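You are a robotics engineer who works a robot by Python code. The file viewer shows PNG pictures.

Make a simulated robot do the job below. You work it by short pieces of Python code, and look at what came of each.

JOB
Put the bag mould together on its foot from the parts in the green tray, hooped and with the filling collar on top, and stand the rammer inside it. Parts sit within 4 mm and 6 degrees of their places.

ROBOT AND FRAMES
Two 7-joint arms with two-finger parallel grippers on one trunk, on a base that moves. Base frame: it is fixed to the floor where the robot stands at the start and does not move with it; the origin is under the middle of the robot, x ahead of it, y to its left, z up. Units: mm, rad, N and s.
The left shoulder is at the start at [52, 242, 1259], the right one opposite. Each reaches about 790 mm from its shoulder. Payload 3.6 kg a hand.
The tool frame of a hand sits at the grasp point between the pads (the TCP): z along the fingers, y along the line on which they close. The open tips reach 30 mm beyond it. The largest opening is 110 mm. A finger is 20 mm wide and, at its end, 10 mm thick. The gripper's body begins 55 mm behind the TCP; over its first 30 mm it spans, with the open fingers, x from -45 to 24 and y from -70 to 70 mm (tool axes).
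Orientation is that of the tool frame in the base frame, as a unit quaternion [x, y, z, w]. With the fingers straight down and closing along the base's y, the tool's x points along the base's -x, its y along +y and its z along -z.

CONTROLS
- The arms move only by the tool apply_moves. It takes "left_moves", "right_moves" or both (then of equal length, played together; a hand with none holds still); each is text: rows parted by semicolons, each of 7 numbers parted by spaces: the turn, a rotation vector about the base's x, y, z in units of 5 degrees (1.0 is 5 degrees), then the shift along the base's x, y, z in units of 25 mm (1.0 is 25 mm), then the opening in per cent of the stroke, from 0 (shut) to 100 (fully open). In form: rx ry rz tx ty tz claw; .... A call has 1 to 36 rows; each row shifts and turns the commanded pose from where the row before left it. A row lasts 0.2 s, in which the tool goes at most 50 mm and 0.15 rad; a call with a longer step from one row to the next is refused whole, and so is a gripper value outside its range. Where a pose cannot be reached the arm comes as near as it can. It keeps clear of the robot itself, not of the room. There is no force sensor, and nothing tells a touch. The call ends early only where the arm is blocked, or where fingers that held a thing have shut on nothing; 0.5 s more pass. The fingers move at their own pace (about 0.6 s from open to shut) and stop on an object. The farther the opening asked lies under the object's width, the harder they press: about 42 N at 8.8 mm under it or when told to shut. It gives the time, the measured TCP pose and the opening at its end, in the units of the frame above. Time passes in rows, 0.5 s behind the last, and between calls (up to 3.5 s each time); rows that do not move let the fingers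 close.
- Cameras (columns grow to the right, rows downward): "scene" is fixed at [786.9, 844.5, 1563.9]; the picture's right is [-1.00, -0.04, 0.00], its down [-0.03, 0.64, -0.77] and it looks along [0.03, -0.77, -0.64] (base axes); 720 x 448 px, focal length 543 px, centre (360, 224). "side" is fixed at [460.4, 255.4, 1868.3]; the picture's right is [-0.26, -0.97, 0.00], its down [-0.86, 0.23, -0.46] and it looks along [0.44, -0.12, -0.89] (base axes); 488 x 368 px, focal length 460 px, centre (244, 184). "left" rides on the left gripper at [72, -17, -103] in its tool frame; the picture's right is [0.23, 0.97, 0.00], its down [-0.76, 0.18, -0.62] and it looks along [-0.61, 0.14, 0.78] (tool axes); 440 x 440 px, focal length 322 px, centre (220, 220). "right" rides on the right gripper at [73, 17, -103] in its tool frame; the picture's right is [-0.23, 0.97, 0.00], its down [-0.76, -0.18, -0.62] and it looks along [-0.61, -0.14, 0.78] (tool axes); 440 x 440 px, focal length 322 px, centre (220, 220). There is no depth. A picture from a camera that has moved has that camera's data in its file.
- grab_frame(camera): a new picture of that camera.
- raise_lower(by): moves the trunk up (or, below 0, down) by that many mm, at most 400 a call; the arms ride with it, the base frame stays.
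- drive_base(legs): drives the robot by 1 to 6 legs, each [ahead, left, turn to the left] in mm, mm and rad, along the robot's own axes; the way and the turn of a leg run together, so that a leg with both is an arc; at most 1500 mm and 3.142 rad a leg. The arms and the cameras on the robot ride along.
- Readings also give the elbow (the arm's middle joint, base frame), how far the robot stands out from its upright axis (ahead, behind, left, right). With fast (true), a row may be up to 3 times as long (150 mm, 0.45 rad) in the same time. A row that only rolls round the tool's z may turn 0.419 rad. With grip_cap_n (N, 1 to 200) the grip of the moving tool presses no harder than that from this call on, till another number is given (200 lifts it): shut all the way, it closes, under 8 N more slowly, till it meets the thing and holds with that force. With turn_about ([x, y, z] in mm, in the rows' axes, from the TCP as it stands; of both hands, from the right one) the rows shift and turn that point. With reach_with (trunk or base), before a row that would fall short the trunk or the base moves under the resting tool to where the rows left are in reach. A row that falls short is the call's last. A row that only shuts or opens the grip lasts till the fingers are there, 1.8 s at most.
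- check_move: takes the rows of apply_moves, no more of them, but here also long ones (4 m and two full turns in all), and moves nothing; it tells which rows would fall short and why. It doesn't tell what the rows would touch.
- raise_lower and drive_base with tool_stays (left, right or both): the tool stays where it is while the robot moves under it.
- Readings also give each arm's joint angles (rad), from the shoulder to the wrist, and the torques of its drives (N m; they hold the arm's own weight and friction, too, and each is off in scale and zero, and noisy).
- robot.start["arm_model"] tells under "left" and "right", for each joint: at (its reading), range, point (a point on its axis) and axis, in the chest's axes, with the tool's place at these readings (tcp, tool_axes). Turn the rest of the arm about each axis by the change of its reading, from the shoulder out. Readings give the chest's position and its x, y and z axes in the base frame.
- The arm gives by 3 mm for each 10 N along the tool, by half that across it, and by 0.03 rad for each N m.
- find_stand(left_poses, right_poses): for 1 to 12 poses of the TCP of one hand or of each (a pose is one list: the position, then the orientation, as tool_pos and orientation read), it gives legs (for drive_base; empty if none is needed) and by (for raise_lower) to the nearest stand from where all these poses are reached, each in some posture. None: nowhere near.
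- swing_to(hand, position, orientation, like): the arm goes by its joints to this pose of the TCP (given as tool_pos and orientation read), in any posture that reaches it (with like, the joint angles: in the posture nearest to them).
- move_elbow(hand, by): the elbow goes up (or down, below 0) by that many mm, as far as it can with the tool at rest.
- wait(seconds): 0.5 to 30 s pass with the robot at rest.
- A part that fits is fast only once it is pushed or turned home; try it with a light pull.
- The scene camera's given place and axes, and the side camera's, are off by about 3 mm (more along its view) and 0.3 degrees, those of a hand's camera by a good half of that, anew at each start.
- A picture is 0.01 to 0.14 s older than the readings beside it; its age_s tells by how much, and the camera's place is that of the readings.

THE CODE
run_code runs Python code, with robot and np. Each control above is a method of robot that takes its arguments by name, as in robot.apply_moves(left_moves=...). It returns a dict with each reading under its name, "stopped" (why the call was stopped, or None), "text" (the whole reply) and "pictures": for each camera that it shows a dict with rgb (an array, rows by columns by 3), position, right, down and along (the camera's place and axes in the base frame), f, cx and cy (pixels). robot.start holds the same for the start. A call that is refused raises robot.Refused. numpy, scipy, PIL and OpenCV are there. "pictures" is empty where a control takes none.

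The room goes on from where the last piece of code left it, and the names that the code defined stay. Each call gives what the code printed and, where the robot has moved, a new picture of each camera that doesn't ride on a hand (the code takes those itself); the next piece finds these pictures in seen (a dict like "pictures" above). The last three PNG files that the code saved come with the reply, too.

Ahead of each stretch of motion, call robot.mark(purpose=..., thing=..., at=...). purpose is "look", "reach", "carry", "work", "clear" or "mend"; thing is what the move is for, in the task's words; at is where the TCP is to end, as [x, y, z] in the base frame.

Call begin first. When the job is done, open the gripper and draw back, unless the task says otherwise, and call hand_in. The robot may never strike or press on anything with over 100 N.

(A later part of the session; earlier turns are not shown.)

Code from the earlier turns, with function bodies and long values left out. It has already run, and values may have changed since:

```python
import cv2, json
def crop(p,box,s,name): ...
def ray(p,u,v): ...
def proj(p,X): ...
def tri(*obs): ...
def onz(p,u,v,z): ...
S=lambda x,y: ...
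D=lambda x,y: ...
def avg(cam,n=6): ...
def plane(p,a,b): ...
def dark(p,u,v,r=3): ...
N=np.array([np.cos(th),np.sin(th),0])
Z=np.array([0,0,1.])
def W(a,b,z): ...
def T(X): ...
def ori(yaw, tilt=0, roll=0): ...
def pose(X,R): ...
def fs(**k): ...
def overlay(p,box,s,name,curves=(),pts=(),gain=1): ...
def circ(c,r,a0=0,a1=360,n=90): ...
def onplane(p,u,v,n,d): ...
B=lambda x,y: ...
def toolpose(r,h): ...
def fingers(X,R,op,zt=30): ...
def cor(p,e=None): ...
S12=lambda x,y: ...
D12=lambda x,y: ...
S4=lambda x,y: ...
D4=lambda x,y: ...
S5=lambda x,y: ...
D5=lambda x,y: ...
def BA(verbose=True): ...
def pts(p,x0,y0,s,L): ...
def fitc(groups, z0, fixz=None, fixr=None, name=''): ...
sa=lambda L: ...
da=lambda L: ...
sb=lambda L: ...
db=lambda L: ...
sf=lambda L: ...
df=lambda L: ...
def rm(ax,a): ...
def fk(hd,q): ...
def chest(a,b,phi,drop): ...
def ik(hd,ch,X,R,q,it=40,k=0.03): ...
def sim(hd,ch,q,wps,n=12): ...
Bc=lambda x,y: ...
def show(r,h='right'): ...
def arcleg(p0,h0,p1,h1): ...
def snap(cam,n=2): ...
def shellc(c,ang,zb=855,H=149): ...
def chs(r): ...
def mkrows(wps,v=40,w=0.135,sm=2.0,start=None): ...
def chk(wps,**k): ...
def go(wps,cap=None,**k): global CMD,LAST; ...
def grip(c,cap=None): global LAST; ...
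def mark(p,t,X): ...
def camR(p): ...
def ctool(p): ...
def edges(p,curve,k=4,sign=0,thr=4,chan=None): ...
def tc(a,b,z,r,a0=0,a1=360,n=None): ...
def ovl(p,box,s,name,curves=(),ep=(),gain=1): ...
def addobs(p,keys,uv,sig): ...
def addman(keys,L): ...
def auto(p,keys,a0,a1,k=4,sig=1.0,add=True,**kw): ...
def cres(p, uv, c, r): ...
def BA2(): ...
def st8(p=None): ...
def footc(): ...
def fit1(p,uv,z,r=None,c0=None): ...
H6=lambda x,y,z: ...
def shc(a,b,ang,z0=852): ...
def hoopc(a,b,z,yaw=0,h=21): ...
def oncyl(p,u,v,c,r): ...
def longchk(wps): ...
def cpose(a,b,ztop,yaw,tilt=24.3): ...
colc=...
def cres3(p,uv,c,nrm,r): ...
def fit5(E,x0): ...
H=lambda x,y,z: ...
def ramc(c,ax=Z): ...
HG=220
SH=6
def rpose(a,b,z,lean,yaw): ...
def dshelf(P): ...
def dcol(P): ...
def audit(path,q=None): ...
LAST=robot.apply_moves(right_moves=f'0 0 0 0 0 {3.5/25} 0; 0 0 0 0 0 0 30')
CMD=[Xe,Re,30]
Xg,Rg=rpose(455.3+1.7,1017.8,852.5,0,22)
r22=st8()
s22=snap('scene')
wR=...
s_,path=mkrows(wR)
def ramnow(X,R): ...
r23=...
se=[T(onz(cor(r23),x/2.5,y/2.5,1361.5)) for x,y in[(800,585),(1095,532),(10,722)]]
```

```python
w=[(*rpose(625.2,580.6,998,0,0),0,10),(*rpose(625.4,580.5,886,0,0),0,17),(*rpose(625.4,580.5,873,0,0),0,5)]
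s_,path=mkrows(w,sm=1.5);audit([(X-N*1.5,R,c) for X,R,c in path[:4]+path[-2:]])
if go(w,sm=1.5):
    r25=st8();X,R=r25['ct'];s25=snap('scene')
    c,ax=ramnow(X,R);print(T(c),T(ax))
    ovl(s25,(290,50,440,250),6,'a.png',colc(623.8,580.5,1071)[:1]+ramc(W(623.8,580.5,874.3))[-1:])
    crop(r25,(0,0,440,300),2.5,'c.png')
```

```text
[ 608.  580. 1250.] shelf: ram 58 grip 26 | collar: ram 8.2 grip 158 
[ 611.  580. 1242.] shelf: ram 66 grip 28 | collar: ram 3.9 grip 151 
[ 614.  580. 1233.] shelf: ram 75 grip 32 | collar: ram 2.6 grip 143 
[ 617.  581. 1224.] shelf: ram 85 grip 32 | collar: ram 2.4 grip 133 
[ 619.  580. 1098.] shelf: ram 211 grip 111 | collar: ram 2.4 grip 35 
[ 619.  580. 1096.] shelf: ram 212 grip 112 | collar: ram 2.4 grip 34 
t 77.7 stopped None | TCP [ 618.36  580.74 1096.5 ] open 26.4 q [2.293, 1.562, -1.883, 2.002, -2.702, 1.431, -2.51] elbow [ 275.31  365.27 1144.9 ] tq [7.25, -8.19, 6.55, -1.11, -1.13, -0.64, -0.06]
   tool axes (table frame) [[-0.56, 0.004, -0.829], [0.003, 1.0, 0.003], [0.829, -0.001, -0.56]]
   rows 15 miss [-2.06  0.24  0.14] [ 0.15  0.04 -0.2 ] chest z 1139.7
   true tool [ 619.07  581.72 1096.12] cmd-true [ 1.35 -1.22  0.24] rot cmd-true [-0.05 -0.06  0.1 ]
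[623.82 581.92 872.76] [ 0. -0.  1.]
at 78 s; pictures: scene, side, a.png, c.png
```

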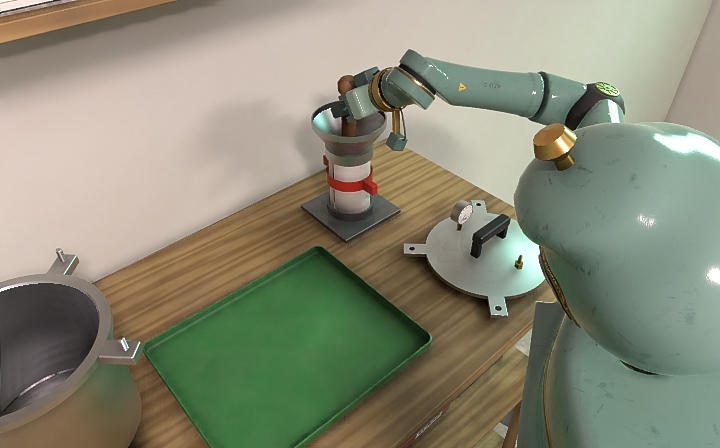

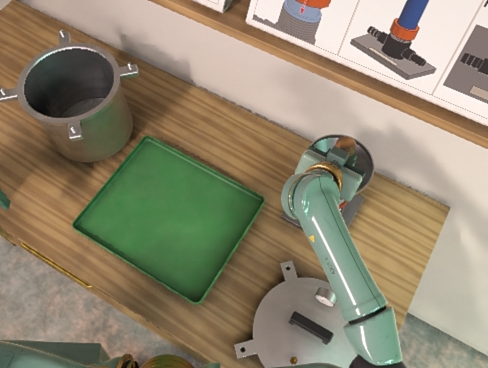

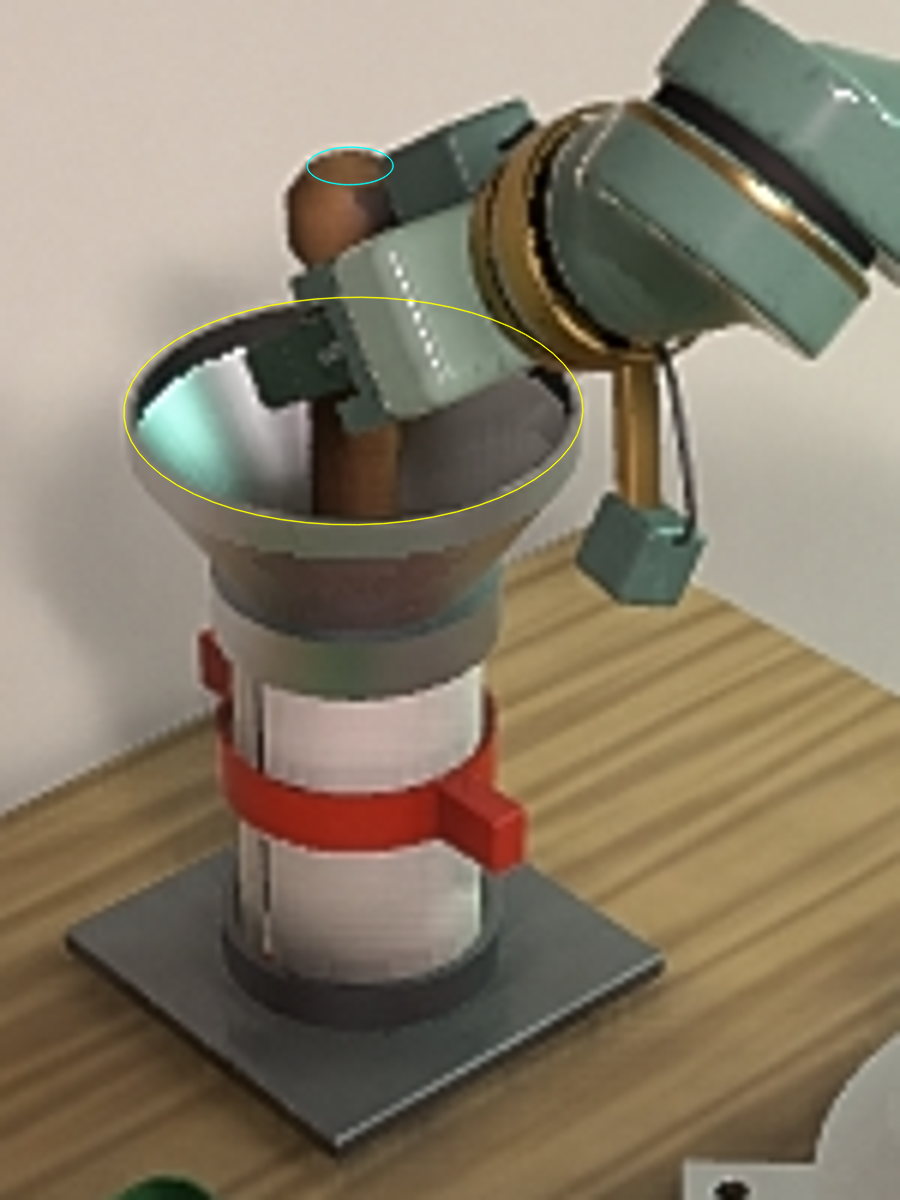

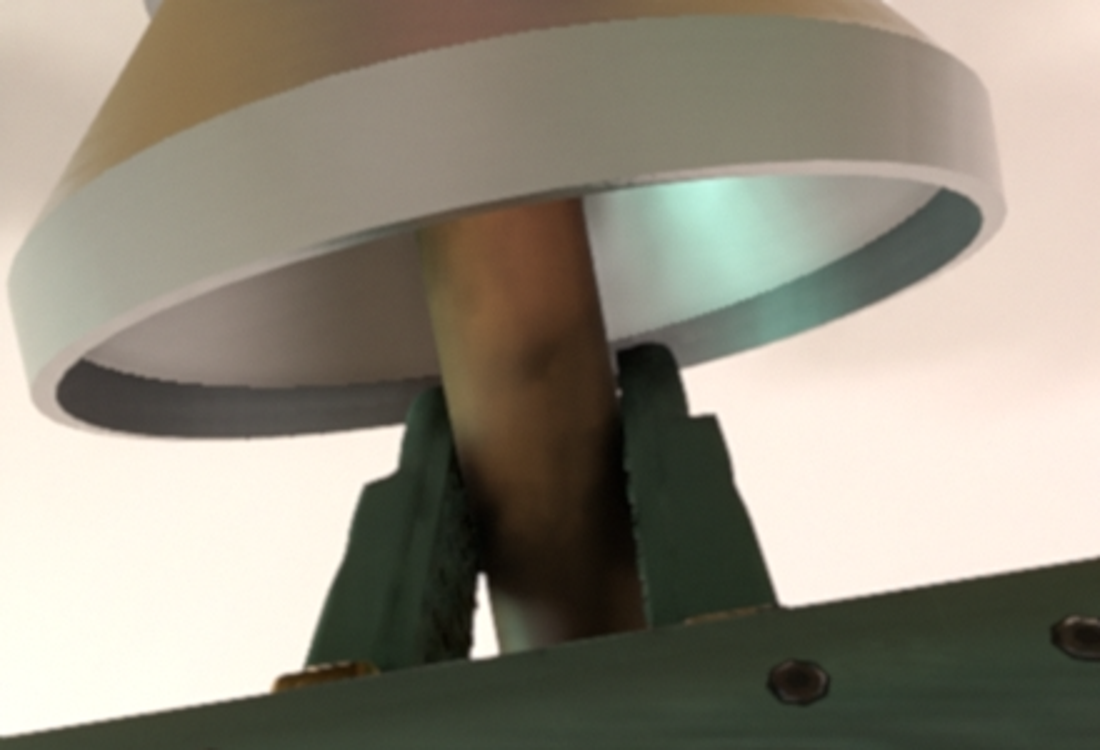

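```python
go([(*rpose(625.4,580.5,870,0,0),0,3)],sm=1)
r26=st8();X,R=r26['ct'];print(T(ramnow(X,R)[0]))
g0,g1=[cv2.GaussianBlur(p['rgb'].mean(2).astype(np.float32),(0,0),1) for p in (r25,r26)]
print('collar shift in hand picture px',cv2.phaseCorrelate(g0[110:190,10:140],g1[110:190,10:140],cv2.createHanningWindow((130,80),cv2.CV_32F)))
```

```text
t 78.4 stopped None | TCP [ 618.01  580.8  1096.  ] open 26.4 q [2.29, 1.562, -1.883, 2.004, -2.705, 1.428, -2.506] elbow [ 275.31  365.27 1144.9 ] tq [5.34, -6.98, 5.05, -0.81, -0.24, -0.21, -0.04]
   tool axes (table frame) [[-0.557, 0.0, -0.83], [0.001, 1.0, -0.0], [0.83, -0.001, -0.557]]
   rows 3 miss [-2.42  0.3   2.64] [-0.   -0.14 -0.04] chest z 1141.0
   true tool [ 618.92  581.17 1096.23] cmd-true [ 1.51 -0.67 -2.87] rot cmd-true [ 0.06 -0.02  0.16]
[623.8  580.94 872.87]
collar shift in hand picture px ((1.6135736522074495, 0.9827063685734956), 0.7371203510849564)
at 78 s; pictures: scene, side
```

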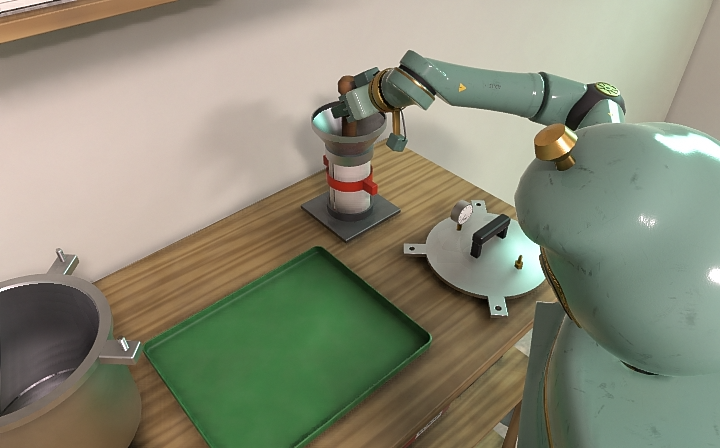

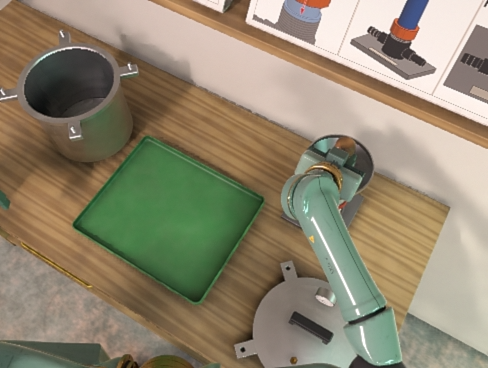

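```python
Xb=CMD[0]-CMD[1].apply([0,0,70]);Xf=W(490,580.5,1165)
mark('clear','rammer',Xf)
grip(58)
go([(Xb,CMD[1],58,26),(Xf,ori(0,40),100,30)])
r27=st8();s27=snap('scene');d27=snap('side')
cur=colc(623.8,580.5,1071)[:1]+ramc(W(623.8,580.5,873.5))[-1:]+[tc(623.6,580.4,933,47,55,225),tc(623.6,580.4,993,46,55,225),tc(623.4,580.2,878.2,49,55,225)]
ovl(s27,(290,60,420,250),6.5,'a.png',cur)
ovl(d27,(275,110,395,250),8,'b.png',cur[:2])
crop(r27,(0,0,440,300),2.5,'c.png')
```

```text
t 79.0 stopped None | TCP [ 619.35  580.9  1093.4 ] open 63.7 q [2.286, 1.562, -1.887, 2.004, -2.709, 1.422, -2.499] elbow [ 276.16  365.   1144.3 ] tq [6.28, -6.49, 5.55, -0.75, -0.77, -0.49, -0.03]
   tool axes (table frame) [[-0.558, -0.001, -0.83], [0.002, 1.0, -0.002], [0.83, -0.003, -0.558]]
t 81.1 stopped None | TCP [ 488.23  581.01 1164.9 ] open 109.9 q [2.423, 1.585, -1.548, 2.206, -2.62, 2.25, -2.96] elbow [ 266.44  358.54 1152.7 ] tq [4.99, -8.58, 4.96, -1.88, -0.72, -0.31, -0.17]
   tool axes (table frame) [[-0.764, -0.007, -0.645], [-0.006, 1.0, -0.004], [0.645, 0.001, -0.764]]
   rows 8 miss [-1.77  0.51 -0.1 ] [-0.22 -0.19  0.33] chest z 1141.0
   true tool [ 489.59  580.21 1164.23] cmd-true [0.41 0.29 0.77] rot cmd-true [ 0.26  0.05 -0.24]
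at 81 s; pictures: scene, side, a.png, b.png, c.png
```

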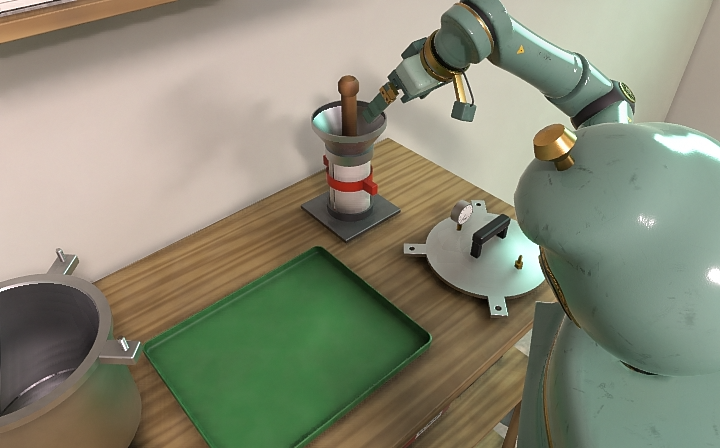

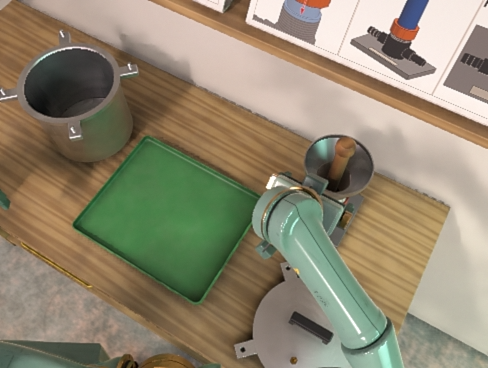

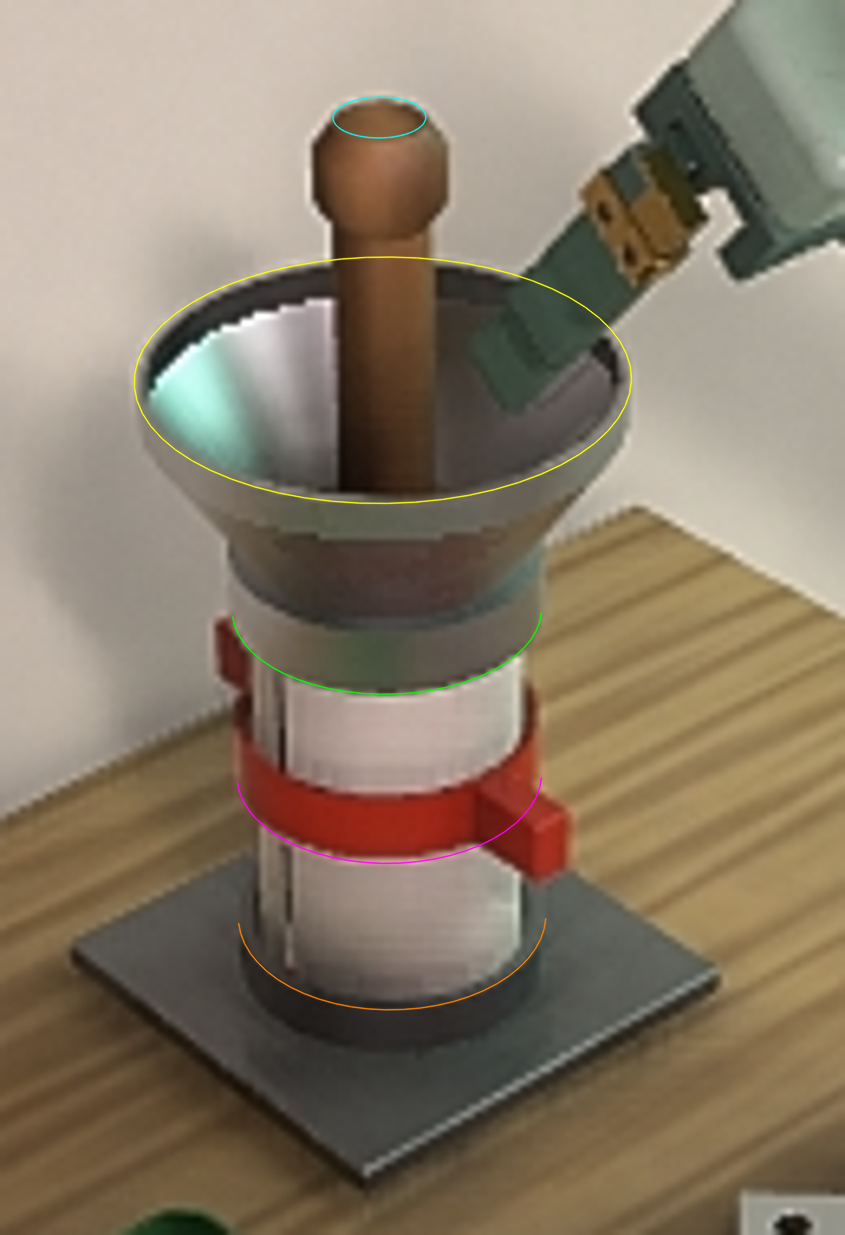

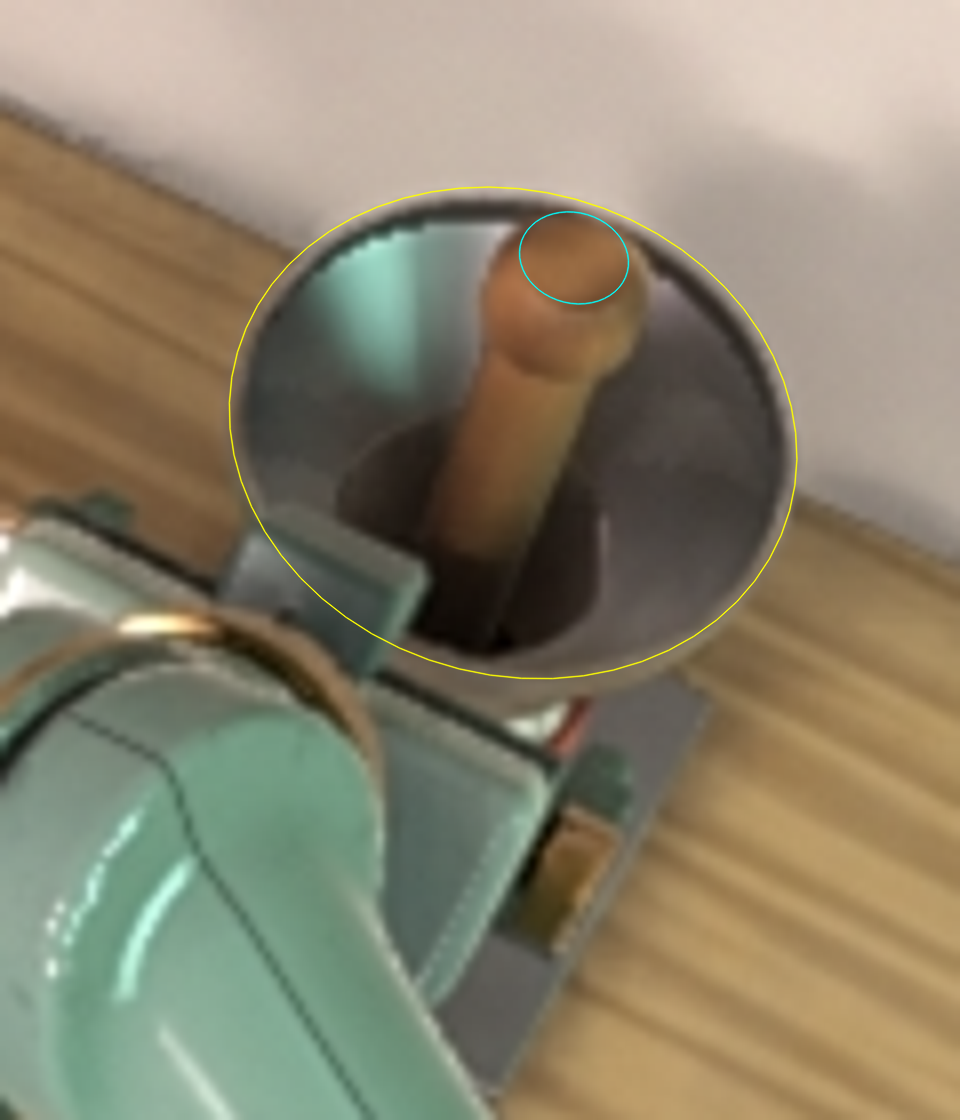

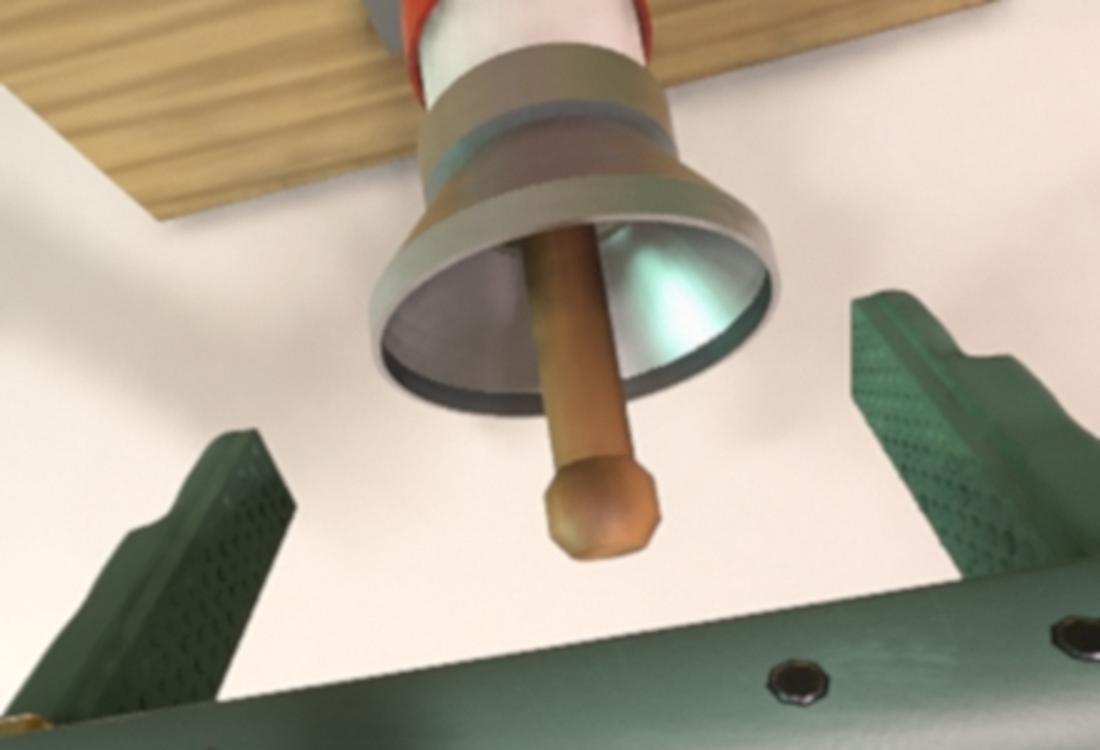

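Request:
hand_in()

```text
Handed in.
```

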